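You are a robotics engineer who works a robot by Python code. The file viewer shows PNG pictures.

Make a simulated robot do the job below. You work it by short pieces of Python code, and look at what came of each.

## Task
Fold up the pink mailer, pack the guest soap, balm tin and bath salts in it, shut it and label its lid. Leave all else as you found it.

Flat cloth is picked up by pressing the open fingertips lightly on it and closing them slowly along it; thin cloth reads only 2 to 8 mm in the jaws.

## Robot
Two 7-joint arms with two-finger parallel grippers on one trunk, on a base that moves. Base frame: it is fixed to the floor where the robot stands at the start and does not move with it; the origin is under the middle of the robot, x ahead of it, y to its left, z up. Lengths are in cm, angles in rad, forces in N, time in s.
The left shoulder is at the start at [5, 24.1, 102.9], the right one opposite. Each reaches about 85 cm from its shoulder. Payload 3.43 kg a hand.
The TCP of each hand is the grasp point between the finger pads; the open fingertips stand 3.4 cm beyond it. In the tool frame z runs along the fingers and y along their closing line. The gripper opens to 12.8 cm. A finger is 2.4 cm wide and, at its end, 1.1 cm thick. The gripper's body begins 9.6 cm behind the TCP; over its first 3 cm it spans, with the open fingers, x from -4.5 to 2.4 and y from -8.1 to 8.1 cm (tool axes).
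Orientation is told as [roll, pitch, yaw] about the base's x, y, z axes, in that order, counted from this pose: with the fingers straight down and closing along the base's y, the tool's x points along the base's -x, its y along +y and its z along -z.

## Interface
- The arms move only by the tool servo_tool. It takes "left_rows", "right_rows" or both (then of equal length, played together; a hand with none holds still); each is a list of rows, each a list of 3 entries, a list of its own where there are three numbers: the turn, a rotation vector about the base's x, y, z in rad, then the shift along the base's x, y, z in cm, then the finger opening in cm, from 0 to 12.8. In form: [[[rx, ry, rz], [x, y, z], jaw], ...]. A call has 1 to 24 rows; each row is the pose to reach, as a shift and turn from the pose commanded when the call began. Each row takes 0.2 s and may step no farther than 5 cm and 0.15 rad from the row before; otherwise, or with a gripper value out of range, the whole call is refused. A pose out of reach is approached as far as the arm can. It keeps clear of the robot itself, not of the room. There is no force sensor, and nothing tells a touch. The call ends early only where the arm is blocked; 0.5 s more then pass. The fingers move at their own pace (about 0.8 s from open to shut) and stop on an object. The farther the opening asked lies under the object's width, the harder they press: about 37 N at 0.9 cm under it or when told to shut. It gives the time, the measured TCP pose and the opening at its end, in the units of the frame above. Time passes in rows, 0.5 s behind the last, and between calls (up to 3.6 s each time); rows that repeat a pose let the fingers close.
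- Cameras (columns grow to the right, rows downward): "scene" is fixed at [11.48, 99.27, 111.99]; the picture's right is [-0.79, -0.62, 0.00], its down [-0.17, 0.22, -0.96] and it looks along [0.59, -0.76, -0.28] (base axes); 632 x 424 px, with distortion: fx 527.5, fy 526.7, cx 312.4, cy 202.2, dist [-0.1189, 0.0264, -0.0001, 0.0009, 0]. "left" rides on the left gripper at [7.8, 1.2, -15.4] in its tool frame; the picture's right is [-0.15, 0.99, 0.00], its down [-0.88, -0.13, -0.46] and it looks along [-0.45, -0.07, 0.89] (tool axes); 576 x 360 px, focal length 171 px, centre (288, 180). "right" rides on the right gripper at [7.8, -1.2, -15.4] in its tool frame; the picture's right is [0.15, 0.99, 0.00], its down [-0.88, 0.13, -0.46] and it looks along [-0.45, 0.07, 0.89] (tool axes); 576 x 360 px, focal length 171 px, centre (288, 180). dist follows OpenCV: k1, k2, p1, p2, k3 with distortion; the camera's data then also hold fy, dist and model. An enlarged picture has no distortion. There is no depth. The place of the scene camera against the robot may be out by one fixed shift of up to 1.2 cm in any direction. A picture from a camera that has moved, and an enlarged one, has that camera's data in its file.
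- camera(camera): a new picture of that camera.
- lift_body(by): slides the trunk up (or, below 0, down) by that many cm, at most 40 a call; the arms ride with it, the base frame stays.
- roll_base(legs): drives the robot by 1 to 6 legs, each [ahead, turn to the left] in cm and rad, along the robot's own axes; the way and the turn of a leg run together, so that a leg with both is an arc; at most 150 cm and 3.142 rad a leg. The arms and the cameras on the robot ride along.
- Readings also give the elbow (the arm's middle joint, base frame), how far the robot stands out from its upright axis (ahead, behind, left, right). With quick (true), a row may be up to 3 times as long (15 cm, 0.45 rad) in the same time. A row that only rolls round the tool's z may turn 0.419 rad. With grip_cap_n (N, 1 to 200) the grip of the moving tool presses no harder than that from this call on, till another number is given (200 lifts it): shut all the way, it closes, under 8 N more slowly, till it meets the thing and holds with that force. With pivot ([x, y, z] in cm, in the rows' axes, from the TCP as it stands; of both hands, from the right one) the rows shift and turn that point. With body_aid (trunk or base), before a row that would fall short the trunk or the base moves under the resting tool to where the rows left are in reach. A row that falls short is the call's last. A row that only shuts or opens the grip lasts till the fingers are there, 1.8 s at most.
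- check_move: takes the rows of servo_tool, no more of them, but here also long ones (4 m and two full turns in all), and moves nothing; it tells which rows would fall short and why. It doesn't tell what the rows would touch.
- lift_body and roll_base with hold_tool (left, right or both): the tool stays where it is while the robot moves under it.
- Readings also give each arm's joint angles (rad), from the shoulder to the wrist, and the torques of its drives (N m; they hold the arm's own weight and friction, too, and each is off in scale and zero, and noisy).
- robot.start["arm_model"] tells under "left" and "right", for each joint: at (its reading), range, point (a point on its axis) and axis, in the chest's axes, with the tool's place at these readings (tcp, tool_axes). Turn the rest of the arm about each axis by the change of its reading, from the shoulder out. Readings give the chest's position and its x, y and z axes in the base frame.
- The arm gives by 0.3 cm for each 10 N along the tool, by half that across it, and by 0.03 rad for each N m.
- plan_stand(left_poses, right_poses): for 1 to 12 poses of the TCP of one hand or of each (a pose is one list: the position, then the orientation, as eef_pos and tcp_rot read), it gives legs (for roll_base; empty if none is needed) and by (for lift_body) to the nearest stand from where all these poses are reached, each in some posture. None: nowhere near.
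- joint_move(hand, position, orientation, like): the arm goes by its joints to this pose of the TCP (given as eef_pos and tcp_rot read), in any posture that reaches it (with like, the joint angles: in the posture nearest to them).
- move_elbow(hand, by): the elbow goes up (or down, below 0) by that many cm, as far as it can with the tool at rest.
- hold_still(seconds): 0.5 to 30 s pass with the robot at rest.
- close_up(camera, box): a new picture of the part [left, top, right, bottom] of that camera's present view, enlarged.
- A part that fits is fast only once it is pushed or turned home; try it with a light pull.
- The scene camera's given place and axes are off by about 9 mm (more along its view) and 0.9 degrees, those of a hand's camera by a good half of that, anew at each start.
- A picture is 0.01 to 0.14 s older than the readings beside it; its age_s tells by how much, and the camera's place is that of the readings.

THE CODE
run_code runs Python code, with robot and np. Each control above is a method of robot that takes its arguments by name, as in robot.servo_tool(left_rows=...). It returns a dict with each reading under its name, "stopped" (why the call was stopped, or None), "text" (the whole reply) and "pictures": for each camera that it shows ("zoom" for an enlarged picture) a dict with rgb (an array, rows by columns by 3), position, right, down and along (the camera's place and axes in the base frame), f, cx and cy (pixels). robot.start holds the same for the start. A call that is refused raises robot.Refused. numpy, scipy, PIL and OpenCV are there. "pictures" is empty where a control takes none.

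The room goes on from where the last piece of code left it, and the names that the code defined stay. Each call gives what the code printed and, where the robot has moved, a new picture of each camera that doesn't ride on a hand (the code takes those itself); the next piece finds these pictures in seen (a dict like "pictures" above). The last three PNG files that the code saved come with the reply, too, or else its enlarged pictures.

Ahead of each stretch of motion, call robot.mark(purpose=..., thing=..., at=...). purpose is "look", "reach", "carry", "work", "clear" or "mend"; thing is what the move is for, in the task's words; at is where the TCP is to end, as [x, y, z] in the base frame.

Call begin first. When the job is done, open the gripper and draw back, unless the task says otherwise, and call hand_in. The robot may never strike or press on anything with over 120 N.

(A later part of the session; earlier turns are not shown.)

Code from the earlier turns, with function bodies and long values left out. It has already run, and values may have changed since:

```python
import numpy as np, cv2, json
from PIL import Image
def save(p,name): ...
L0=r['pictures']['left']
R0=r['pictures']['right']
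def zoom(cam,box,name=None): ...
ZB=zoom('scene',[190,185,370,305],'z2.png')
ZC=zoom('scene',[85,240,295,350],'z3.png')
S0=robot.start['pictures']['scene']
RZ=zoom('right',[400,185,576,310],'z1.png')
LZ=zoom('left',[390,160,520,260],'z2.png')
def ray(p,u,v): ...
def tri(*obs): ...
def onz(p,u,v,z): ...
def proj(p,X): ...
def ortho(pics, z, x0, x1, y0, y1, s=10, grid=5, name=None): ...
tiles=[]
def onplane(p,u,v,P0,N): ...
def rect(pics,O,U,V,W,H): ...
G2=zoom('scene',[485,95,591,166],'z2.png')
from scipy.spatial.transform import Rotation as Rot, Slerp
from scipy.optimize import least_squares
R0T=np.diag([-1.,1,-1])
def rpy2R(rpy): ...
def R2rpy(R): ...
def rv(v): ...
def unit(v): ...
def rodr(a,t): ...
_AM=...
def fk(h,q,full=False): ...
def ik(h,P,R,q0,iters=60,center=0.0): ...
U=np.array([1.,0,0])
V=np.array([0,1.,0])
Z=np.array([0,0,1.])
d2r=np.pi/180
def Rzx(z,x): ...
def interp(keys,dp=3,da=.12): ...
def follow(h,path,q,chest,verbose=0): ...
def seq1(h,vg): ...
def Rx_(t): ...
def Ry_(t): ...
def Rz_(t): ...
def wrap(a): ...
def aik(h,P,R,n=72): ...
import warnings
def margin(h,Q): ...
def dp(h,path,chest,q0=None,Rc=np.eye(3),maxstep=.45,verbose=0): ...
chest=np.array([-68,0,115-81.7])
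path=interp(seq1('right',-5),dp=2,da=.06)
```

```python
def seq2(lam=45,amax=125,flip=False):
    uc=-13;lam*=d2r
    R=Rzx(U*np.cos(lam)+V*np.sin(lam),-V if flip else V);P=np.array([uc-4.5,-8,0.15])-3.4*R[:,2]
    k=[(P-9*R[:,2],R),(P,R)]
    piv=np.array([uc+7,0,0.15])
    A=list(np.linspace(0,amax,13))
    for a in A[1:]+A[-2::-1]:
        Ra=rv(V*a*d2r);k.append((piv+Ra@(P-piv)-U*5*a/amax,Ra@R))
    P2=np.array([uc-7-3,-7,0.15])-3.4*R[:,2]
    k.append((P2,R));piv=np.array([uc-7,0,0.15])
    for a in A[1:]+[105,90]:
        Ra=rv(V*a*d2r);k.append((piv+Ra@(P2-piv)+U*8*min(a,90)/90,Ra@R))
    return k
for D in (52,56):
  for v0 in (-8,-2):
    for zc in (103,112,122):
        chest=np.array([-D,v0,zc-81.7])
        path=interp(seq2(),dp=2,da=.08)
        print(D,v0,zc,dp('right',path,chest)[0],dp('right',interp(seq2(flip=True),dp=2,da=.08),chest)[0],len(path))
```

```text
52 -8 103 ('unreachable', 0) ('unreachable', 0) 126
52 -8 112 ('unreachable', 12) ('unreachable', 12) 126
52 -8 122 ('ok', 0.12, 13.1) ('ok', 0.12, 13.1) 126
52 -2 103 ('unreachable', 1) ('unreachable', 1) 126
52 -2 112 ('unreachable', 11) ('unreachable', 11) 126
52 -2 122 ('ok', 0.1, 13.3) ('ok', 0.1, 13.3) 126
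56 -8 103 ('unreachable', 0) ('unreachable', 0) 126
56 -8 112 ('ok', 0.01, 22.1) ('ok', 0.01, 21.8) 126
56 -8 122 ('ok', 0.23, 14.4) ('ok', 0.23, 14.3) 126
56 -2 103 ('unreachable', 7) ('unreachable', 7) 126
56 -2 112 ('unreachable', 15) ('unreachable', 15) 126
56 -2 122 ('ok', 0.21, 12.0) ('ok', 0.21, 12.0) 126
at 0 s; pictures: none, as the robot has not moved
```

```python
chest=np.array([-57,-5,122-81.7])
path=interp(seq2(),dp=2,da=.08)
print(dp('right',path,chest,verbose=6)[0])
q0=np.array(robot.start['right_joint angles']);p0,r0=fk('right',q0)
path=interp([(p0+chest,r0)]+seq2(),dp=2,da=.08)
print(dp('right',path,chest,q0=q0,verbose=6)[0])
C0=np.array([64.6,44.3]);a0=11*d2r
uu=np.array([np.cos(a0),np.sin(a0)]);vv=np.array([-np.sin(a0),np.cos(a0)])
goal=C0-57*uu-5*vv;print(goal,np.linalg.norm(goal),np.arctan2(goal[1],goal[0]))
print([m for m in dir(robot) if not m.startswith('_')])
```

```text
0 [-0.5   0.7  -0.55  1.79  0.09  0.58  1.73] [ -5. -43. -22.]
6 [-0.24  0.61 -0.72  1.79  0.23  0.32  1.66] [  0. -41. -26.]
12 [-0.22  0.71 -0.63  2.15  0.45 -0.24  1.82] [  1. -43. -24.]
18 [ 0.04  0.73 -0.58  2.27  0.74 -0.76  2.07] [  8. -44. -24.]
24 [ 0.41  0.69 -0.62  2.12  1.13 -1.11  2.25] [ 16. -43. -22.]
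30 [ 0.72  0.58 -0.7   1.76  1.45 -1.34  2.32] [ 24. -40. -19.]
36 [ 0.95  0.41 -0.8   1.23  1.67 -1.55  2.29] [ 29. -35. -16.]
42 [ 1.11  0.22 -0.85  0.68  1.74 -1.71  2.16] [ 33. -29. -12.]
48 [ 0.88  0.48 -0.76  1.43  1.61 -1.48  2.31] [ 28. -37. -17.]
54 [ 0.63  0.62 -0.67  1.9   1.35 -1.27  2.31] [ 21. -41. -20.]
60 [ 0.29  0.71 -0.6   2.2   1.   -1.02  2.2 ] [ 14. -43. -23.]
66 [-0.07  0.73 -0.59  2.26  0.63 -0.6   1.99] [  5. -44. -24.]
72 [-0.25  0.68 -0.65  2.05  0.45 -0.05  1.68] [  0. -43. -24.]
78 [-0.32  0.53 -0.64  1.74 -0.01  0.42  1.77] [ -2. -39. -26.]
84 [-0.42  0.58 -0.61  1.98 -0.28  0.11  2.2 ] [ -4. -40. -25.]
90 [-0.08  0.79 -0.82  2.15  0.18 -0.33  2.3 ] [  4. -45. -23.]
96 [ 0.2   0.78 -0.81  2.13  0.8  -0.7   2.21] [ 11. -45. -22.]
102 [ 0.5   0.7  -0.85  1.91  1.25 -0.98  2.23] [ 18. -43. -21.]
108 [ 0.74  0.57 -0.92  1.54  1.58 -1.22  2.23] [ 24. -40. -19.]
114 [ 0.9   0.39 -0.98  1.07  1.8  -1.47  2.21] [ 29. -34. -17.]
120 [ 0.83  0.48 -0.95  1.3   1.71 -1.36  2.23] [ 27. -37. -18.]
('ok', 0.24, 12.5)
0 [ 1.76  0.36 -1.2   1.57 -1.37  2.01 -1.85] [ 34. -33.   6.]
6 [ 1.28  0.74 -0.96  2.18 -1.64  1.61 -1.62] [ 28. -44.  -6.]
12 [ 0.33  1.05 -0.62  2.49 -2.15  0.95 -1.66] [ 12. -50. -15.]
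18 [-0.38  1.01 -0.57  2.22 -2.48 -0.02 -1.83] [  0. -50. -17.]
24 [-0.19  0.8  -0.93  1.77 -2.53 -0.58 -1.82] [  2. -45. -23.]
30 [-0.19  0.71 -0.79  1.93 -2.34 -0.18 -1.88] [  2. -43. -24.]
36 [-0.25  0.6  -0.48  2.22 -2.45  0.51 -1.5 ] [  0. -41. -26.]
42 [ 0.1   0.64 -0.5   2.25 -2.27  0.97 -1.08] [  9. -42. -25.]
48 [ 0.47  0.59 -0.55  2.02 -1.94  1.28 -0.88] [ 18. -40. -23.]
54 [ 0.75  0.48 -0.63  1.6  -1.68  1.49 -0.82] [ 25. -37. -19.]
60 [ 0.99  0.3  -0.72  0.99 -1.52  1.68 -0.89] [ 31. -32. -15.]
66 [ 0.99  0.3  -0.72  0.99 -1.52  1.68 -0.89] [ 31. -32. -15.]
72 [ 0.75  0.48 -0.63  1.6  -1.68  1.49 -0.82] [ 25. -37. -19.]
78 [ 0.47  0.59 -0.55  2.02 -1.94  1.28 -0.88] [ 18. -40. -23.]
84 [ 0.1   0.64 -0.5   2.25 -2.27  0.97 -1.08] [  9. -42. -25.]
90 [-0.25  0.6  -0.48  2.22 -2.45  0.51 -1.5 ] [  0. -41. -26.]
96 [-0.14  0.74 -0.85  1.93 -2.17 -0.21 -2.03] [  3. -44. -24.]
102 [-0.11  0.74 -1.1   1.78 -2.3  -0.59 -2.1 ] [  3. -44. -24.]
108 [-0.39  0.6  -0.59  2.05 -2.17  0.1  -2.07] [ -3. -41. -25.]
114 [-0.24  0.54 -0.48  2.17 -2.42  0.64 -1.45] [  0. -39. -27.]
120 [ 0.1   0.55 -0.53  2.08 -2.21  1.02 -1.13] [  9. -39. -27.]
126 [ 0.43  0.51 -0.62  1.79 -1.91  1.26 -0.97] [ 18. -38. -24.]
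132 [ 0.68  0.43 -0.73  1.4  -1.64  1.44 -0.91] [ 24. -36. -21.]
138 [ 0.88  0.25 -0.79  0.85 -1.48  1.65 -0.95] [ 29. -30. -18.]
144 [ 0.66  0.45 -0.72  1.46 -1.67  1.41 -0.91] [ 24. -36. -22.]
('ok', 0.0, 20.7)
[ 9.60129552 28.51575135] 30.088751228878365 1.2460175146332473
['Refused', 'start']
at 0 s; pictures: none, as the robot has not moved
```

```python
robot.mark(purpose='reach',thing='pink mailer',at=[35,56,122])
r=robot.lift_body(by=19.5);print(r['stopped'])
r=robot.roll_base(legs=[[0,1.246],[30.1,0],[0,-1.054]]);print(r['text'])
ST=r
def cam(c,name=None,scale=2):
    r=robot.camera(camera=c);p=r['pictures'][c]
    if name: Image.fromarray(cv2.resize(np.asarray(p['rgb']).astype(np.uint8),None,fx=scale,fy=scale,interpolation=cv2.INTER_CUBIC)).save(name)
    return p
L1=cam('left','l.png');R1=cam('right','r.png')
```

```text
None
t: 11.1
left_eef_pos: [34.33, 56.25, 122.05]
left_tcp_rot: [-0.001, 0.001, 0.207]
left_width: 12.8
left_joint angles: [-0.243, 2.327, 0.873, 2.08, -0.691, 1.583, -2.19]
left_joint torques: [6.4, 3.33, 4.12, -4.19, 0.0, 0.0, 0.16]
left_elbow: [11.33, 75.68, 143.52]
right_eef_pos: [53.39, 29.88, 118.13]
right_tcp_rot: [0.0, 0.002, 0.206]
right_width: 12.83
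right_joint angles: [1.761, 0.353, -1.19, 1.566, -1.375, 2.011, -1.85]
right_joint torques: [12.39, 0.0, 6.18, 0.24, 0.02, 0.08, 0.11]
right_elbow: [49.71, 3.05, 128.5]
trunk travel left (down, up): [-39.4, 0.7]
robot x, y, heading: [9.65, 28.27, 0.207]
stands out: [47.9, 28.0, 52.7, 39.9]
chest position: [9.35, 28.39, 122.17]
chest axes: [[0.9785, 0.2064, 0.0], [-0.2064, 0.9785, 0.0], [0.0, -0.0001, 1.0]]
at 11 s; pictures: scene, l.png, r.png
```

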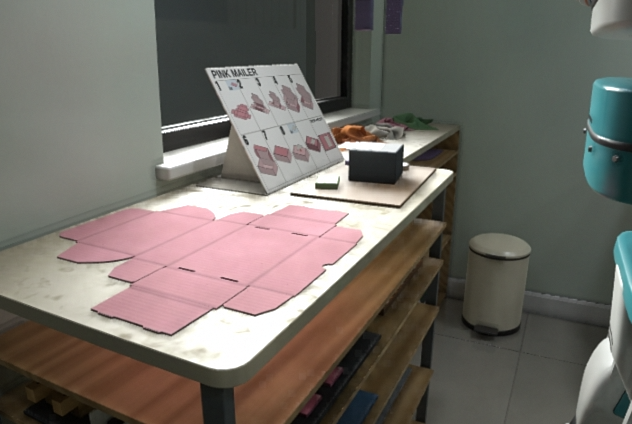

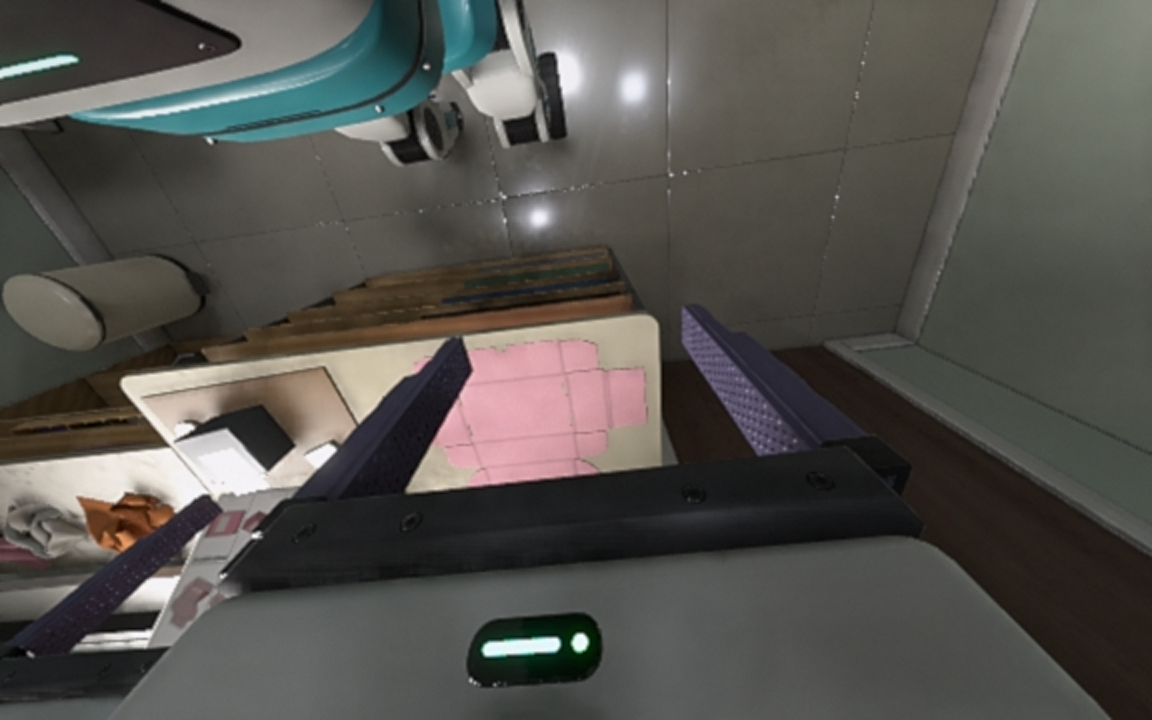

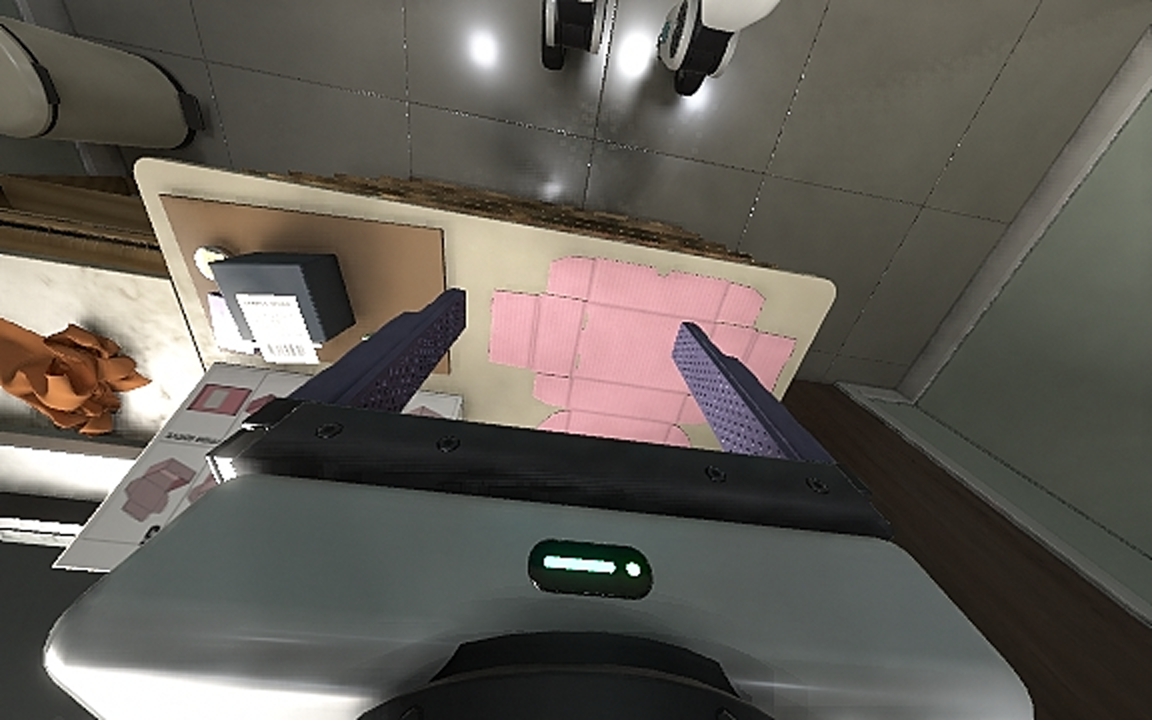

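```python
def up(p,name,scale=2): Image.fromarray(cv2.resize(np.asarray(p['rgb']).astype(np.uint8),None,fx=scale,fy=scale,interpolation=cv2.INTER_CUBIC)).save(name)
R1a=zoom('right',[235,115,425,235]);up(R1a,'z1.png')
R1b=zoom('right',[65,75,240,195]);up(R1b,'z2.png')
L1a=zoom('left',[195,150,345,245]);up(L1a,'z3.png')
```

```text
at 11 s; pictures: z1.png, z2.png, z3.png
```

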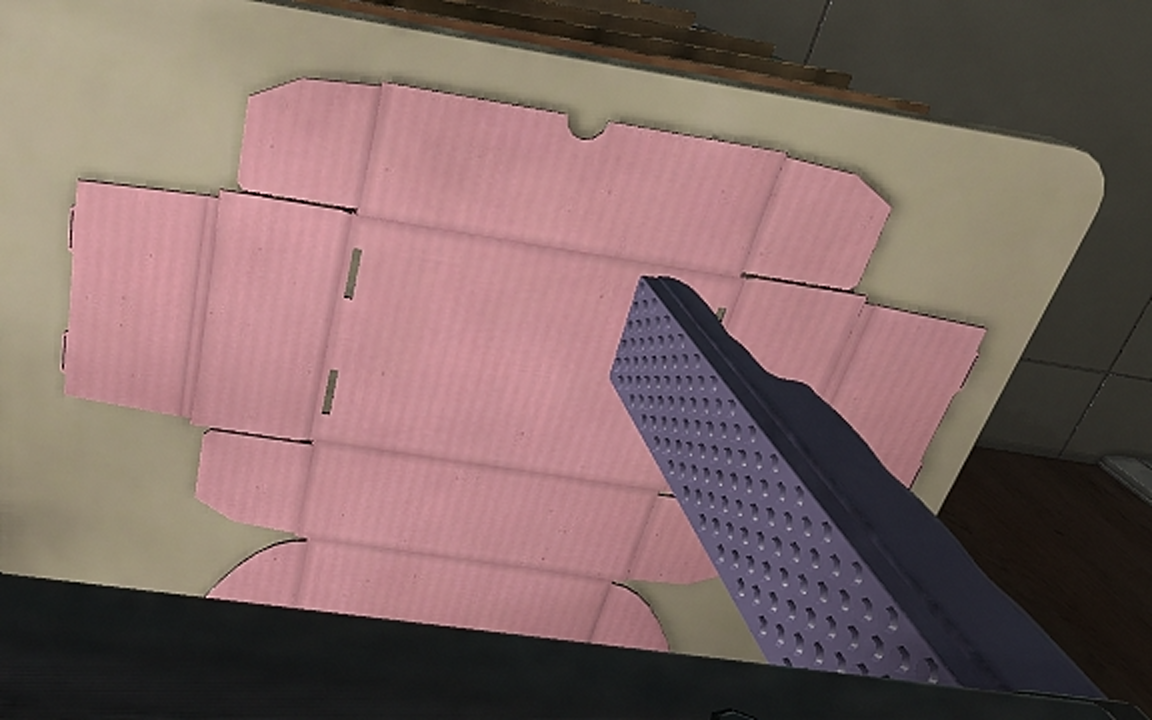

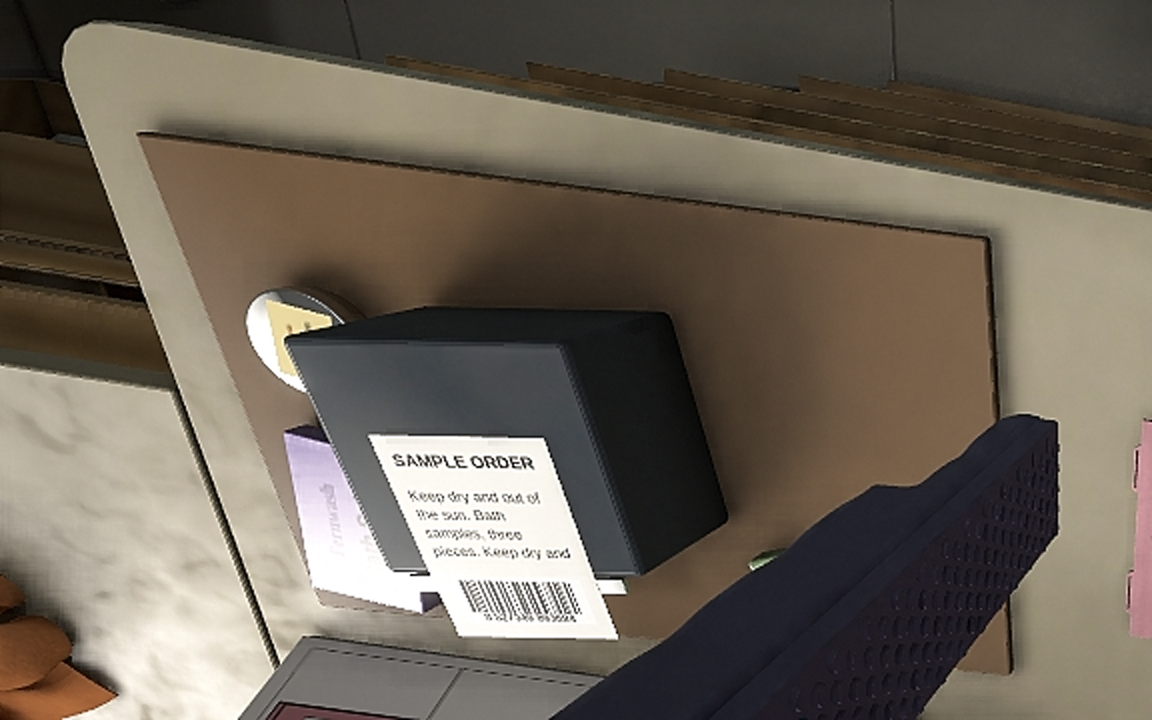

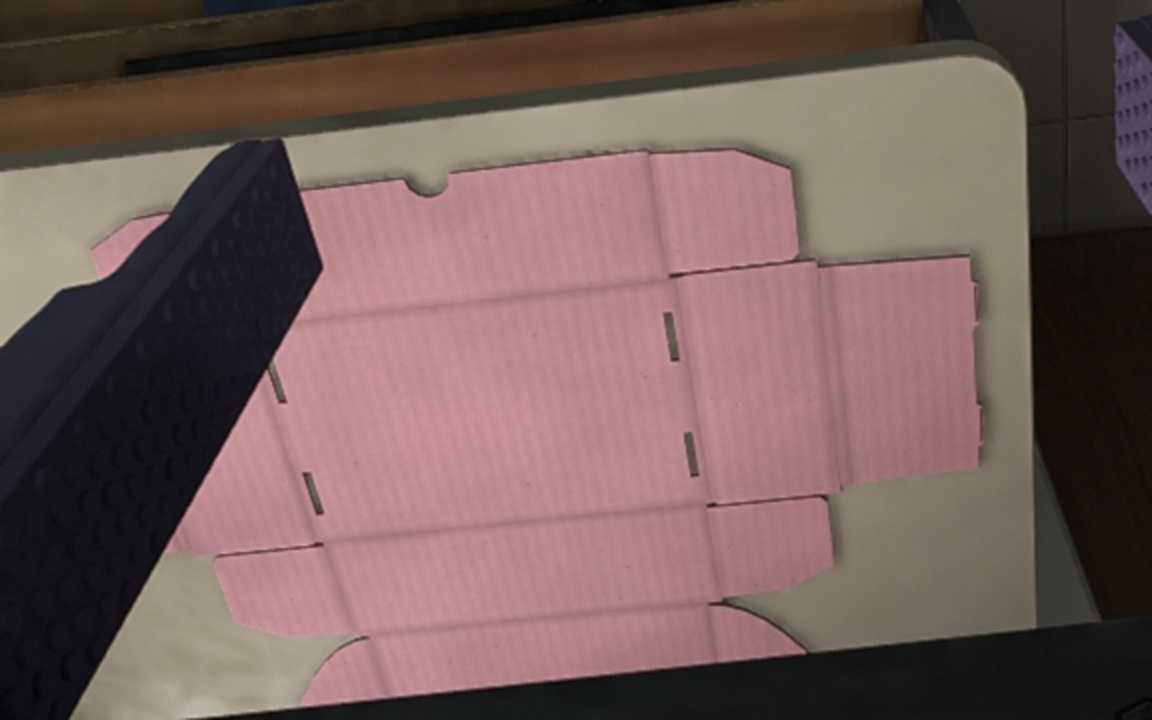

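```python
def h2(d): return {k:((u+.5)/2,(v+.5)/2) for k,(u,v) in d.items()}
def h1(d): return {k:(u+.5,v+.5) for k,(u,v) in d.items()}
OBS=[('right',R1a,h2(dict(sFR=(353,273),sBR=(329,392),iwFR=(79,180),iwBR=(64,394),iwFL=(985,328),eFR1=(248,96),eFL1=(891,208),eFL2=(857,175),cFR=(357,212),cBR=(312,442),cFL=(742,275),cBL=(658,494),notch=(586,139),lidR=(306,540),lidL=(611,583)))),
('left',L1a,h2(dict(sFL=(671,336),sBL=(691,454),sBR=(313,493),iwFL=(969,257),iwBL=(979,466),eFL1=(791,170),eFL2=(736,150),cFL=(668,276),cBL=(707,505),cBR=(323,545),notch=(428,197),lidR=(370,637),lidL=(708,603),eFR1=(91,252),eBL1=(834,564)))),
('right',RZ,h1(dict(sFL=(411,153),sBL=(368,208),sFR=(183,159),iwBL=(508,221),eFL1=(552,76),cFL=(437,124),cFR=(192,131),cBL=(352,231),notch=(349,75),lidL=(310,274)))),
('left',LZ,h1(dict(eFL1=(293,135),iwFL=(411,169),iwBL=(387,292)))),
('scene',ZC,h1(dict(sFL=(440,159),sBL=(314,131),iwFL=(267,324),iwBL=(21,253),eFL1=(515,262),eBL1=(77,152),cFL=(499,178),cBL=(253,122),sBR=(537,9),lidL=(158,93)))),
('scene',ZB,h1(dict(sFR=(385,172),sBR=(256,150),sFL=(140,329),iwFR=(556,97),iwBR=(351,69),eFR1=(601,156),cFR=(454,180),cBR=(203,137),cFL=(211,352),notch=(466,281),lidR=(84,122))))]
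def camR(p): return Rot.from_matrix(np.stack([p['right'],p['down'],p['along']],1)).as_matrix()
def fixp(p,c):
    R=camR(p);q=dict(p);q['position']=np.array(p['position'])+R@c[:3];R2=R@rv(c[3:6]);q['right'],q['down'],q['along']=R2.T;return q
def pose(r,h): return np.array(r[h+'_eef_pos'],float),rpy2R(r[h+'_tcp_rot'])
# nominal mounts
MOUNT={}
for h,p in (('left',L1),('right',R1)):
    P,R=pose(ST,h);MOUNT[h]=(R.T@(np.array(p['position'])-P),R.T@camR(p));print(h,MOUNT[h][0].round(2))
for h,p in (('left',L0),('right',R0)):
    P,R=pose(robot.start,h);print(h,(R.T@(np.array(p['position'])-P)).round(2))
def tipw(r,h,x,y): P,R=pose(r,h);return P+R@np.array([x,y,3.4])
FO=[('right',R1a,tipw(ST,'right',1.2,6.4),(641.5/2,277.5/2)),('right',R1a,tipw(ST,'right',-1.2,6.4),(610.5/2,375.5/2)),
('right',R1b,tipw(ST,'right',1.2,-6.4),(1057.5/2,423.5/2)),('right',R1b,tipw(ST,'right',-1.2,-6.4),(1057.5/2,534.5/2)),
('left',L1a,tipw(ST,'left',1.2,-6.4),(283.5/2,139.5/2)),('left',L1a,tipw(ST,'left',-1.2,-6.4),(322.5/2,268.5/2)),
('left',L1a,tipw(ST,'left',1.2,6.4),(1117.5/2,25.5/2)),('left',L1a,tipw(ST,'left',-1.2,6.4),(1116.5/2,160.5/2)),
('scene',G2,tipw(robot.start,'left',-1.2,-6.4),(359,267)),('scene',G2,tipw(robot.start,'left',1.2,-6.4),(454,274)),('scene',G2,tipw(robot.start,'right',-1.2,-6.4),(178,236))]
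for c,p,X,uv in FO: print(c,proj(p,X).round(1),uv)
names=sorted({k for _,_,d in OBS for k in d})
X0=np.array([np.mean([onz(p,*d[k],82)[:2] for _,p,d in OBS if k in d],0) for k in names])
CI={'left':0,'right':1,'scene':2}
def resid(x):
    C=x[:18].reshape(3,6);z=x[18];PV=x[19:43].reshape(4,6);X=x[43:].reshape(-1,2);out=[]
    for i,(c,p,d) in enumerate(OBS):
        q=fixp(p,C[CI[c]]+(PV[i] if i<4 else 0))
        P=np.array([[*X[names.index(k)],z] for k in d]);out.append(((proj(q,P)-np.array(list(d.values())))/1.2).ravel())
    for c,p,P,uv in FO: out.append((proj(fixp(p,C[CI[c]]),P)[0]-uv)/3)
    out.append((C[:2]/np.array([.3,.3,.3,.005,.005,.005])).ravel());out.append(C[2]/np.array([.7,.7,.9,.009,.009,.009]))
    out.append((PV/np.array([.08,.08,.08,.0015,.0015,.0015])).ravel())
    return np.concatenate(out)
s=least_squares(resid,np.r_[np.zeros(18),82,np.zeros(24),X0.ravel()],loss='soft_l1')
CAL={k:s.x[:18].reshape(3,6)[i] for k,i in CI.items()};print(CAL,s.x[18],np.sqrt(np.mean(s.fun**2)))
cov=np.linalg.inv(s.jac.T@s.jac);print('sd',np.sqrt(np.diag(cov))[:19].round(3))
PT={k:s.x[43:].reshape(-1,2)[i] for i,k in enumerate(names)};print({k:v.round(2) for k,v in PT.items()})
for c,p,X,uv in FO: print(c,proj(fixp(p,CAL[c]),X).round(1),uv)
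```

```text
left [  7.88   1.23 -15.32]
right [  7.83  -1.28 -15.35]
left [  7.58   1.24 -15.49]
right [  7.77  -1.31 -15.3 ]
right [[329.5 150.5]] (320.75, 138.75)
right [[312.4 203.5]] (305.25, 187.75)
right [[534.  224.1]] (528.75, 211.75)
right [[533.7 281.9]] (528.75, 267.25)
left [[144.9  59.1]] (141.75, 69.75)
left [[166.3 126.1]] (161.25, 134.25)
left [[559.5   1.3]] (558.75, 12.75)
left [[559.7  74.2]] (558.25, 80.25)
scene [[374.9 283.5]] (359, 267)
scene [[471.1 292.8]] (454, 274)
scene [[201.7 239.3]] (178, 236)
{'left': array([ 0.13571518, -0.19187269,  0.06685998,  0.00615901, -0.00301871,
       -0.00147294]), 'right': array([ 0.16951041,  0.53034477, -0.3060061 , -0.00127159,  0.00408172,
       -0.00314771]), 'scene': array([-1.46743152e+00,  5.03320142e-01, -6.08128010e-01,  4.52976510e-04,
        1.62310865e-02,  3.25308529e-03])} 82.06246490061042 0.5254488127259715
sd [0.081 0.099 0.115 0.004 0.003 0.003 0.089 0.098 0.138 0.003 0.003 0.002
 0.269 0.158 0.289 0.002 0.003 0.002 0.122]
{'cBL': array([70.8 , 58.18]), 'cBR': array([74.78, 37.37]), 'cFL': array([56.85, 55.49]), 'cFR': array([60.84, 34.73]), 'eBL1': array([74.37, 65.42]), 'eFL1': array([50.84, 60.85]), 'eFL2': array([50.  , 58.26]), 'eFR1': array([57.19, 27.51]), 'iwBL': array([67.21, 72.4 ]), 'iwBR': array([76.78, 23.11]), 'iwFL': array([54.9 , 69.84]), 'iwFR': array([64.31, 20.69]), 'lidL': array([77.77, 58.71]), 'lidR': array([81.39, 39.42]), 'notch': array([53.26, 44.14]), 'sBL': array([67.46, 57.18]), 'sBR': array([71.3 , 37.16]), 'sFL': array([60.34, 55.76]), 'sFR': array([64.14, 35.84])}
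right [[320.7 137.8]] (320.75, 138.75)
right [[304.  190.6]] (305.25, 187.75)
right [[530.  210.4]] (528.75, 211.75)
right [[529.7 268.1]] (528.75, 267.25)
left [[142.1  68.8]] (141.75, 69.75)
left [[163.6 135.7]] (161.25, 134.25)
left [[557.8  11.6]] (558.75, 12.75)
left [[558.2  84.4]] (558.25, 80.25)
scene [[360.  267.1]] (359, 267)
scene [[454.8 275.8]] (454, 274)
scene [[177.7 228.1]] (178, 236)
at 11 s; pictures: none, as the robot has not moved
```

```python
c=np.mean([PT[k] for k in ('cBL','cBR','cFL','cFR')],0);c2=np.mean([PT[k] for k in ('sBL','sBR','sFL','sFR')],0)
dv=PT['cBL']-PT['cBR']+PT['cFL']-PT['cFR']+PT['iwFL']-PT['iwFR']+PT['iwBL']-PT['iwBR'];A0=np.arctan2(-dv[0],dv[1]);print(c,c2,A0)
ZT=81.76
T0=np.array([*(c+c2)/2,ZT]);RT=rv(Z*A0)
def toT(X): return (np.array(X,float)-T0)@RT
def toW(X): return np.array(X,float)@RT.T+T0
def picT(p,c):
    q=fixp(p,CAL[c]);q['position']=toT(q['position'])
    for k in ('right','down','along'): q[k]=RT.T@q[k]
    return q
print({k:toT([*v,82.06]).round(2)[:2] for k,v in PT.items()})
ortho([picT(S0,'scene')]+[picT(t,'scene') for t in tiles],0.3,-19,38,-29,30,s=20,grid=2,name='o1.png')
ortho([picT(R1a,'right')],0.3,-19,18,-29,30,s=20,grid=2,name='o2.png');
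```

```text
[65.8183829 46.4427785] [65.81027405 46.48259241] 0.1902567612657653
{'cBL': array([ 7.11, 10.56]), 'cBR': array([  7.09, -10.63]), 'cFL': array([-7.1 , 10.56]), 'cFR': array([ -7.1 , -10.58]), 'eBL1': array([11.99, 17.  ]), 'eFL1': array([-11.98,  16.96]), 'eFL2': array([-13.3 ,  14.58]), 'eFR1': array([-12.05, -16.98]), 'iwBL': array([ 6.27, 25.2 ]), 'iwBR': array([  6.35, -25.01]), 'iwFL': array([-6.3 , 25.02]), 'iwFR': array([ -6.35, -25.02]), 'lidL': array([14.06,  9.76]), 'lidR': array([13.96, -9.86]), 'notch': array([-12.77,   0.09]), 'sBL': array([ 3.64, 10.21]), 'sBR': array([  3.63, -10.17]), 'sFL': array([-3.62, 10.16]), 'sFR': array([ -3.66, -10.12])}
at 11 s; pictures: o1.png, o2.png
```

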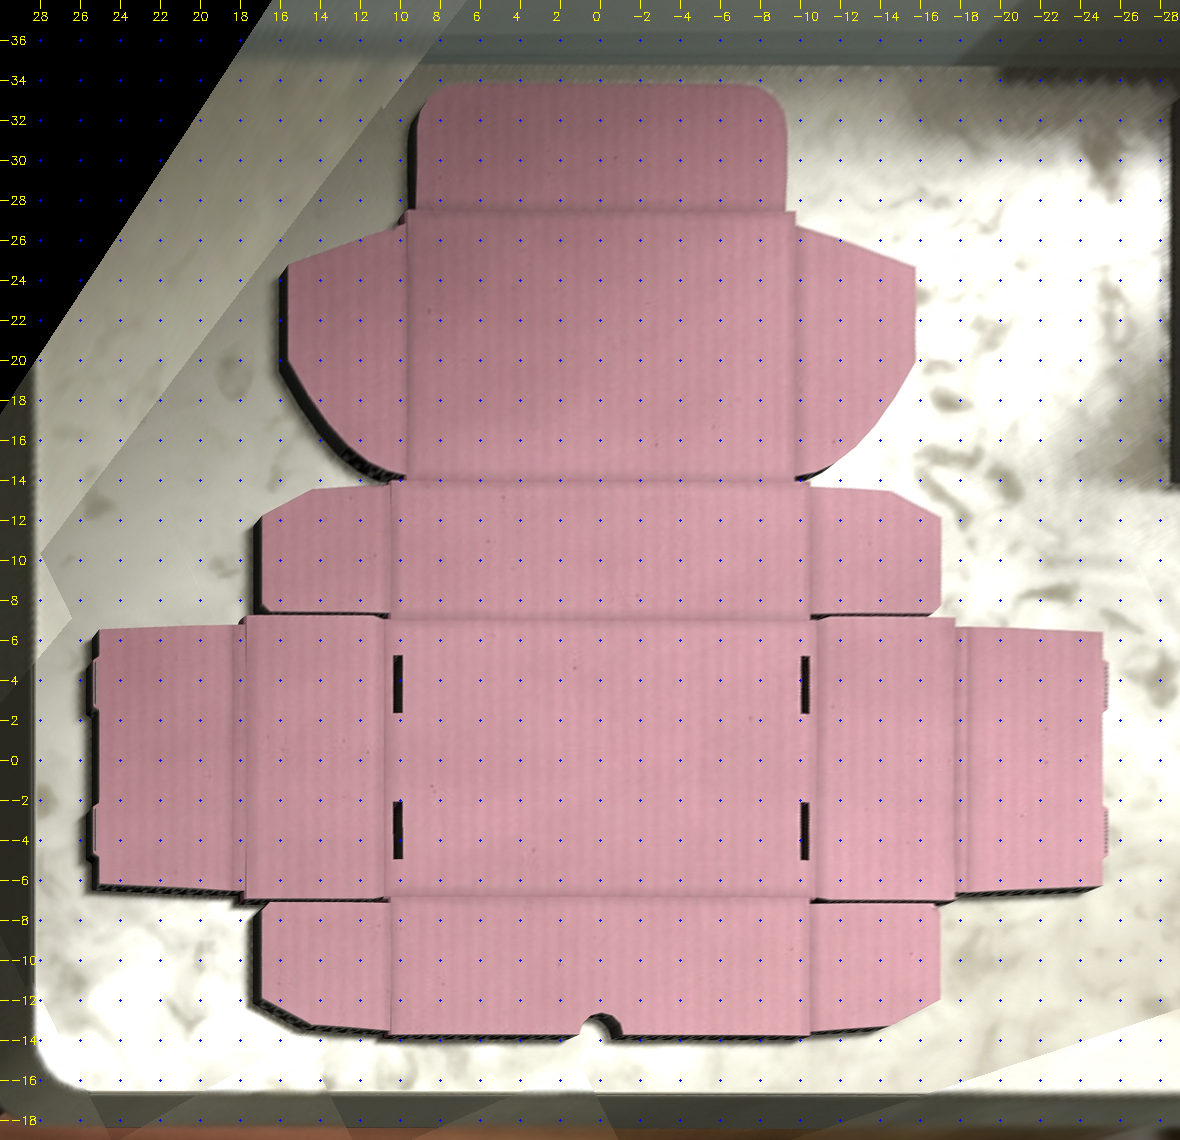

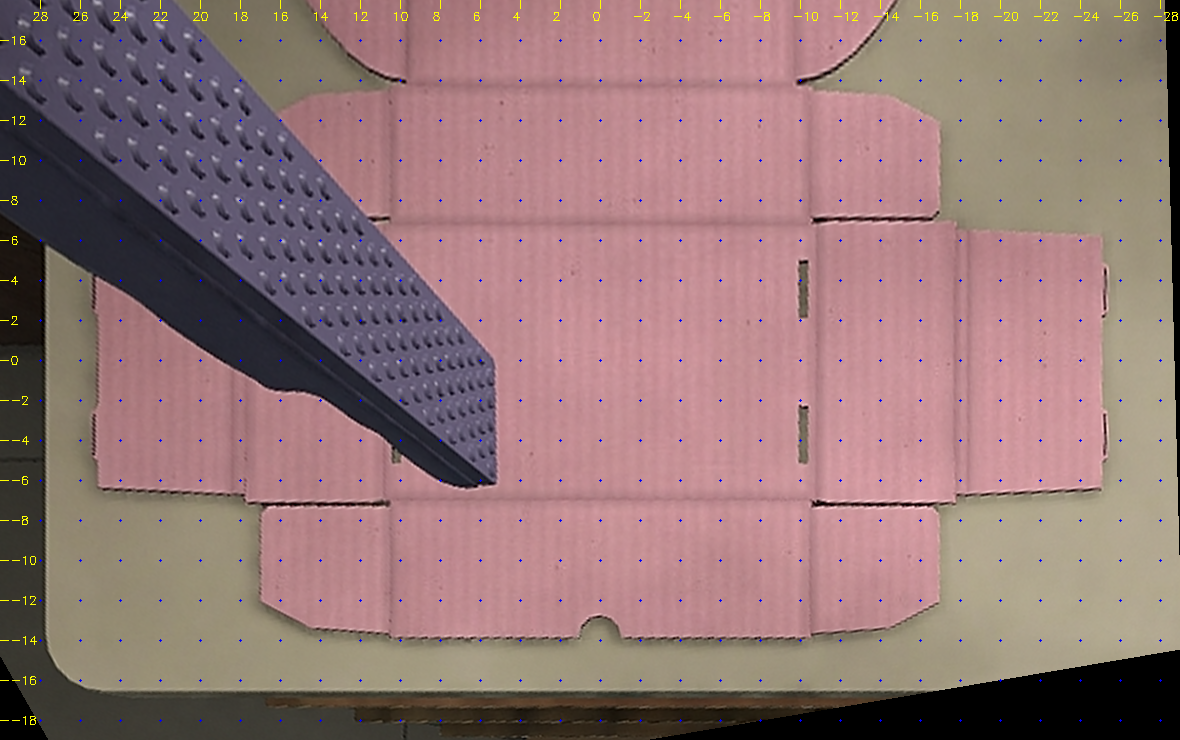

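```python
TH=0.28
def mir(P): return [(u,-v) for u,v in P]
def miru(P): return [(-u,v) for u,v in P]
earB=[(7.25,10.45),(7.25,16.6),(7.65,17),(12.05,17),(13.35,14.4),(13.65,10.45)]
lf=[(14.05,9.7),(14.5,11.1),(15.6,12.6),(17.5,14.2),(19.9,15.7),(24.7,15.7),(26.7,9.7)]
ow=[(-7.1,10.8),(-7.1,17.75),(7.1,17.75),(7.1,10.8)];st=[(-6.65,17.75),(-6.65,18.4),(6.65,18.4),(6.65,17.75)]
iw=[(-6.65,18.4),(-6.35,25.05),(-4.9,25.05),(-4.8,25.35),(-2.45,25.35),(-2.35,25.05),(2.35,25.05),(2.45,25.35),(4.8,25.35),(4.9,25.05),(6.35,25.05),(6.65,18.4)]
# name: parent, hinge point, hinge axis (positive = valley fold), outline
PAN={'base':(None,None,None,[(-6.95,-10.8),(-6.95,10.8),(6.95,10.8),(6.95,-10.8)]),
'F':('base',(-6.95,0),V,[(-6.95,10.45),(-13.85,10.45),(-13.85,1.05),(-13.1,.75),(-12.78,0),(-13.1,-.75),(-13.85,-1.05),(-13.85,-10.45),(-6.95,-10.45)]),
'B':('base',(6.95,0),-V,[(6.95,10.45),(13.85,10.45),(13.85,-10.45),(6.95,-10.45)]),
'eFL':('F',(0,10.45),U,miru(earB)),'eFR':('F',(0,-10.45),-U,mir(miru(earB))),
'eBL':('B',(0,10.45),U,earB),'eBR':('B',(0,-10.45),-U,mir(earB)),
'lid':('B',(13.85,0),-V,[(13.85,9.7),(27.3,9.7),(27.3,-9.7),(13.85,-9.7)]),
'fL':('lid',(0,9.7),U,lf),'fR':('lid',(0,-9.7),-U,mir(lf)),
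'tuck':('lid',(27.3,0),-V,[(27.3,9.3),(31.3,9.3),(33,8.6),(33.8,6.9),(33.8,-6.9),(33,-8.6),(31.3,-9.3),(27.3,-9.3)]),
'oL':('base',(0,10.8),U,ow),'sL':('oL',(0,17.75),U,st),'iL':('sL',(0,18.4),U,iw),
'oR':('base',(0,-10.8),-U,mir(ow)),'sR':('oR',(0,-17.75),-U,mir(st)),'iR':('sR',(0,-18.4),-U,mir(iw))}
BOX=dict(u=0,v=0,z=0,yaw=0,pitch=0,roll=0,**{k:0 for k in PAN if k!='base'})
def frames(b):
    F={'base':(rv(Z*b['yaw']*d2r)@rv(V*b['pitch']*d2r)@rv(U*b['roll']*d2r),np.array([b['u'],b['v'],b['z']+TH/2]))}
    for k,(par,hp,ax,_) in PAN.items():
        if par is None:continue
        R,t=F[par];Ri=rodr(ax,b[k]*d2r);p=np.array([*hp,0.]);F[k]=(R@Ri,R@(p-Ri@p)+t)
    return F
def bp(b,k,u,v,w=0): R,t=frames(b)[k];return R@np.array([u,v,w])+t
def polys(b,w=0):
    F=frames(b);return {k:np.array([[u,v,w] for u,v in PAN[k][3]])@F[k][0].T+F[k][1] for k in PAN}
def _samp(P,d=.4):
    P=np.array(P,np.float32);out=[]
    for a,c in zip(P,np.roll(P,-1,0)):
        n=int(np.linalg.norm(c-a)/.25)+1;out+=[a+(c-a)*i/n for i in range(n)]
    for u in np.arange(P[:,0].min(),P[:,0].max(),d):
        for v in np.arange(P[:,1].min(),P[:,1].max(),d):
            if cv2.pointPolygonTest(P,(float(u),float(v)),False)>0:out.append((u,v))
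    out=np.array(out);return np.c_[out,np.zeros(len(out))]
SAMP={k:_samp(PAN[k][3]) for k in PAN}
def gboxes(h,w):
    s=1 if h=='left' else -1;a=w/2
    return {'f+':[(-1.2,a,-.9),(1.2,a+1.1,3.4)],'f-':[(-1.2,-a-1.1,-.9),(1.2,-a,3.4)],
    'F+':[(-1.4,a,-9.6),(1.4,a+1.7,-.9)],'F-':[(-1.4,-a-1.7,-9.6),(1.4,-a,-.9)],
    'body':[(-4.5,-max(6.8,a+1.7),-12.6),(2.4,max(6.8,a+1.7),-9.6)],'body2':[(-4.8,-6.5,-16),(3.5,6.5,-12.6)],
    'wrist':[(-4.2,-4.2,-28),(4.2,4.2,-16)],'cam':[(4,s*1.2-2.6,-20),(10.5,s*1.2+2.6,-14.3)]}
def corners(lo,hi): return np.array([[x,y,z] for x in (lo[0],hi[0]) for y in (lo[1],hi[1]) for z in (lo[2],hi[2])])
def sdf(X,lo,hi):
    lo=np.array(lo);hi=np.array(hi);q=np.abs(X-(lo+hi)/2)-(hi-lo)/2
    return np.linalg.norm(np.maximum(q,0),axis=1)+np.minimum(q.max(1),0)
def clear(h,P,R,w,b,lim=.6):
    F=frames(b);out={}
    G=gboxes(h,w)
    for k in PAN:
        X=((SAMP[k]@F[k][0].T+F[k][1])-P)@R
        for g,(lo,hi) in G.items():
            d=sdf(X,lo,hi).min()-TH/2
            if d<lim:out[g+':'+k]=round(float(d),2)
    for g,(lo,hi) in G.items():
        C=corners(lo,hi)@R.T+P;d=sdf(C,(-16.5,-80,-4),(35,28,0)).min()
        if d<lim:out[g+':table']=round(float(d),2)
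    return out
def hands_gap(a,b):
    d=99
    for (ha,(Pa,Ra,wa)),(hb,(Pb,Rb,wb)) in ((('left',a),('right',b)),(('right',b),('left',a))):
        X=np.vstack([np.array(np.meshgrid(*[np.linspace(l,u,6) for l,u in zip(lo,hi)])).reshape(3,-1).T for lo,hi in gboxes(ha,wa).values()])@Ra.T+Pa
        X=(X-Pb)@Rb
        d=min(d,min(sdf(X,lo,hi).min() for lo,hi in gboxes(hb,wb).values()))
    return round(float(d),1)
def draw(p,b=None,hands=(),name=None,scale=2,pts=(),only=None):
    im=cv2.resize(np.asarray(p['rgb']).astype(np.uint8),None,fx=scale,fy=scale,interpolation=cv2.INTER_CUBIC)
    def line(A,B,col):
        X=A+np.linspace(0,1,8)[:,None]*(B-A);X=X[(X-p['position'])@p['along']>2]
        if len(X)>1:
            uv=proj(p,X)*scale-.5
            if np.abs(uv).max()<2e4:cv2.polylines(im,[np.round(uv*8).astype(np.int32)],False,col,1,cv2.LINE_AA,3)
    if b is not None:
        for k,P in polys(b).items():
            if only is None or k in only:
                for A,B in zip(P,np.roll(P,-1,0)):line(A,B,(0,255,0))
    for h,P,R,w in hands:
        for g,(lo,hi) in gboxes(h,w).items():
            C=corners(lo,hi)@R.T+P
            for i in range(8):
                for j in (1,2,4):
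                    if not i&j:line(C[i],C[i|j],(255,255,0))
    for X in pts:
        uv=proj(p,X)[0]*scale-.5;cv2.circle(im,(int(uv[0]),int(uv[1])),3,(255,0,0),-1)
    if name:Image.fromarray(im).save(name)
    return im
def shot(c,box=None):
    return picT(cam(c) if box is None else zoom(c,box),c)
def poseT(r,h): P,R=pose(r,h);return toT(P),RT.T@R
CMD={h:(*poseT(ST,h),12.8) for h in ('left','right')};LAST=ST
def expand(start,keys,dp=4.5,da=.14):
    # keys: (P,R,jaw[,n or max step]) ; returns one pose per row
    out=[];cur=start
    for k in keys:
        P,R,w=np.array(k[0],float),k[1],k[2]
        o=Rot.from_matrix(R@cur[1].T).as_rotvec();L=np.linalg.norm(P-cur[0])
        n=max(1,int(np.ceil(max(L/dp,np.linalg.norm(o)/da)-1e-6)))
        if len(k)>3:n=max(n,k[3])
        out+=[(cur[0]+(P-cur[0])*i/n,rv(o*i/n)@cur[1],cur[2]+(w-cur[2])*i/n) for i in range(1,n+1)];cur=(P,R,w)
    return out
def torows(start,poses):
    return [[[float(x) for x in RT@Rot.from_matrix(R@start[1].T).as_rotvec()],[float(x) for x in RT@(P-start[0])],float(np.clip(w,0,12.8))] for P,R,w in poses]
def status(r=None):
    r=r or LAST
    for h in ('left','right'):
        P,R=poseT(r,h);q=np.array(r[h+'_joint angles'])
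        print(h,'P',P.round(2),'err',(P-CMD[h][0]).round(2),(Rot.from_matrix(R@CMD[h][1].T).as_rotvec()).round(3),'w',r[h+'_width'],'q',q.round(2),'m %.2f'%margin(h,q))
def play(left=None,right=None,**kw):
    global LAST
    seq={h:list(s) for h,s in (('left',left),('right',right)) if s}
    n=max(len(s) for s in seq.values())
    for h in seq:seq[h]+=[seq[h][-1]]*(n-len(seq[h]))
    k=int(np.ceil(n/24));cuts=np.linspace(0,n,k+1).round().astype(int)
    for a,c in zip(cuts[:-1],cuts[1:]):
        r=robot.servo_tool(**{h+'_rows':torows(CMD[h],seq[h][a:c]) for h in seq},**kw);LAST=r
        if r['stopped']:
            print('STOPPED',a,c,r['text'])
            for h in seq:CMD[h]=(*poseT(r,h),seq[h][c-1][2])
            return False
        for h in seq:CMD[h]=seq[h][c-1]
    return True
def check(left=None,right=None):
    for h,s in (('left',left),('right',right)):
        if s:
            idx=sorted(set(np.linspace(0,len(s)-1,min(24,len(s))).round().astype(int)))
            print(h,len(s),'rows:',robot.check_move(**{h+'_rows':torows(CMD[h],[s[i] for i in idx])})['text'])
def mark(purpose,thing,P): robot.mark(purpose=purpose,thing=thing,at=[round(float(x),1) for x in toW(P)])
def tip(Pt,R,w=0,side=0,*rest): return np.array(Pt,float)-3.4*R[:,2]-side*(w/2)*R[:,1]
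def smooth(start,keys,dp=4.2,da=.135,it=2,ease=True):
    # rounded path through the keys, evenly timed, easing at both ends
    S=[start]+expand(start,keys,dp/4,da/4)
    P=np.array([s[0] for s in S]);W=np.array([s[2] for s in S]);Q=Rot.from_matrix(np.array([s[1] for s in S])).as_quat()
    for i in range(1,len(Q)):
        if Q[i]@Q[i-1]<0:Q[i]*=-1
    for _ in range(it*8):
        P[1:-1]=(P[:-2]+2*P[1:-1]+P[2:])/4;Q[1:-1]=(Q[:-2]+2*Q[1:-1]+Q[2:])/4
    Rs=Rot.from_quat(Q);c=np.r_[0,np.cumsum(np.maximum(np.maximum(np.linalg.norm(np.diff(P,axis=0),axis=1)/dp,(Rs[1:]*Rs[:-1].inv()).magnitude()/da),1e-3))]
    n=int(np.ceil(c[-1]))+(1 if ease else 0);wts=np.ones(n)
    if ease and n>2:wts[0]=.6;wts[-1]=.4
    t=np.minimum(np.cumsum(wts)/wts.sum()*c[-1],c[-1]);sl=Slerp(c,Rs)
    return [(np.array([np.interp(x,c,P[:,j]) for j in range(3)]),sl(x).as_matrix(),float(np.interp(x,c,W))) for x in t]
RD=Rzx(-Z,-U)
lam=45*d2r;RG=Rzx(U*np.cos(lam)+V*np.sin(lam),V)
DR=13.7
Lseq=smooth(CMD['left'],[(tip((1.5,1,6),RD),RD,9),(tip((1.5,1,1.5),RD),RD,9)])
PG=tip((-DR-4.6,-8.6,0.14),RG)
Rseq=smooth(CMD['right'],[(np.array([-24,-16,22]),Rzx((.35,.35,-.87),(-.5,.87,0)),9),(PG+[-5,-5,6],Rzx((.68,.68,-.25),V),6),(PG+[-2,-2,0],RG,6)])
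print(CMD['left'][0],CMD['right'][0],toT(ST['chest position']))
check(Lseq,Rseq)
b=dict(BOX,u=-DR)
print(clear('right',PG,RG,6,b,2));print([clear('right',*s,BOX,2) for s in Rseq][-8:])
draw(shot('scene'),b,[('left',*Lseq[-1]),('right',PG,RG,6)],'d.png');
```

```text
[-29.06532703  15.56474318  40.29      ] [-15.33610902 -13.93388514  36.37      ] [-58.86321397  -7.06854942  40.41      ]
left 13 rows: left hand would fall short: row 7, 8, 9, 10, 11, 12, 13 (row 7: joint 1, 2 at its end (1 is at the shoulder); short by 3.3 cm and 0.0 rad; another posture of the arm reaches the last pose; with body_aid the robot looks for a place from which the rows are in reach)
right 18 rows: right hand would fall short: row 9, 10, 11, 12, 13, 14, 15, 16, 17, 18 (row 9: joint 4 at its end (1 is at the shoulder); short by 0.6 cm and 0.035 rad; another posture of the arm reaches the last pose; with body_aid the robot looks for a place from which the rows are in reach)
{'body:eFR': 1.65, 'f-:table': 0.95}
[{}, {}, {}, {}, {}, {}, {}, {}]
at 11 s; pictures: scene, d.png
```

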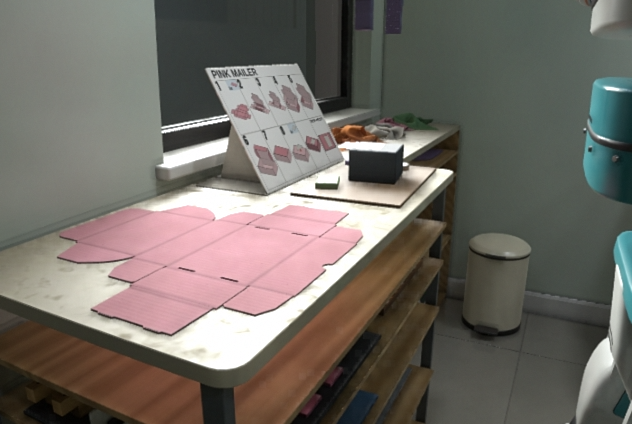

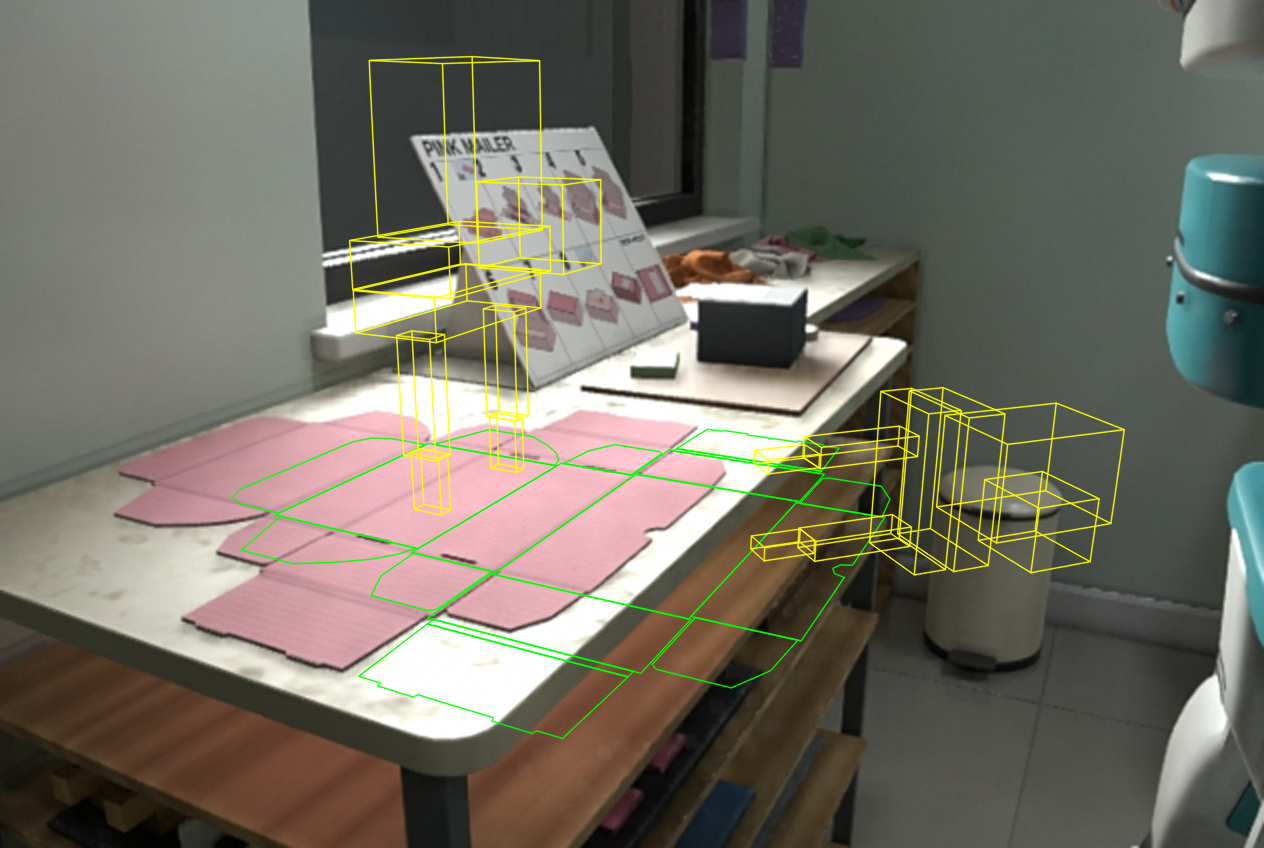

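```python
def chestT(r=None):
    r=r or LAST;return toT(r['chest position']),RT.T@np.array(r['chest axes']).T
CH,RC=chestT()
def arc(P,R,piv,axis,a,shift=np.zeros(3)):
    Ra=rv(np.array(axis)*a*d2r);return np.array(piv)+Ra@(P-piv)+shift,Ra@R
pivB=np.array([-DR+6.95,0,.14])
flip=[(*arc(PG,RG,pivB,V,a,-U*5*a/125),0) for a in (25,50,75,100,125,100,75,50,25,0)]
P2=tip((-DR-10,-7,.14),RG);pivF=np.array([-DR-6.95,0,.14])
ff=[(P2,RG,0)]+[(*arc(P2,RG,pivF,V,a,U*8*min(a,90)/90),0) for a in (25,50,75,100,125,90)]
app=[(np.array([-22,-17,17]),Rzx((.25,.25,-.93),(-.6,.8,0)),9),(PG+[-3,-3,4],Rzx((.62,.62,-.48),V),6),(PG+[-2,-2,0],RG,6),(PG,RG,6)]
print(robot.check_move(right_rows=torows(CMD['right'],app+flip+ff))['text'])
path=[s[:2] for s in expand(app[2],app[3:]+flip+ff,2,.08)]
res,qs=dp('right',path,CH,Rc=RC,verbose=10);print(res)
RL=rv(U*-50*d2r)@RD;print(RL[:,2])
lk=[(tip((1.5,1,5),RD),RD,9),(tip((1.5,1,0),RD),RD,9),(tip((-12,1,0),RD),RD,9),(tip((-12,20,12),RD),RD,9),(tip((-6,26,0),RL),RL,9),(tip((-6,12,12),RD),RD,9),(tip((-6,10,2),RD),RD,9)]
res,ql=dp('left',[s[:2] for s in expand(lk[0],lk,2,.08)],CH,Rc=RC,verbose=6);print(res)
```

```text
every row is in reach
('unreachable', 31)
[ 0.         -0.76604444 -0.64278761]
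('unreachable', 33)
at 11 s; pictures: scene
```

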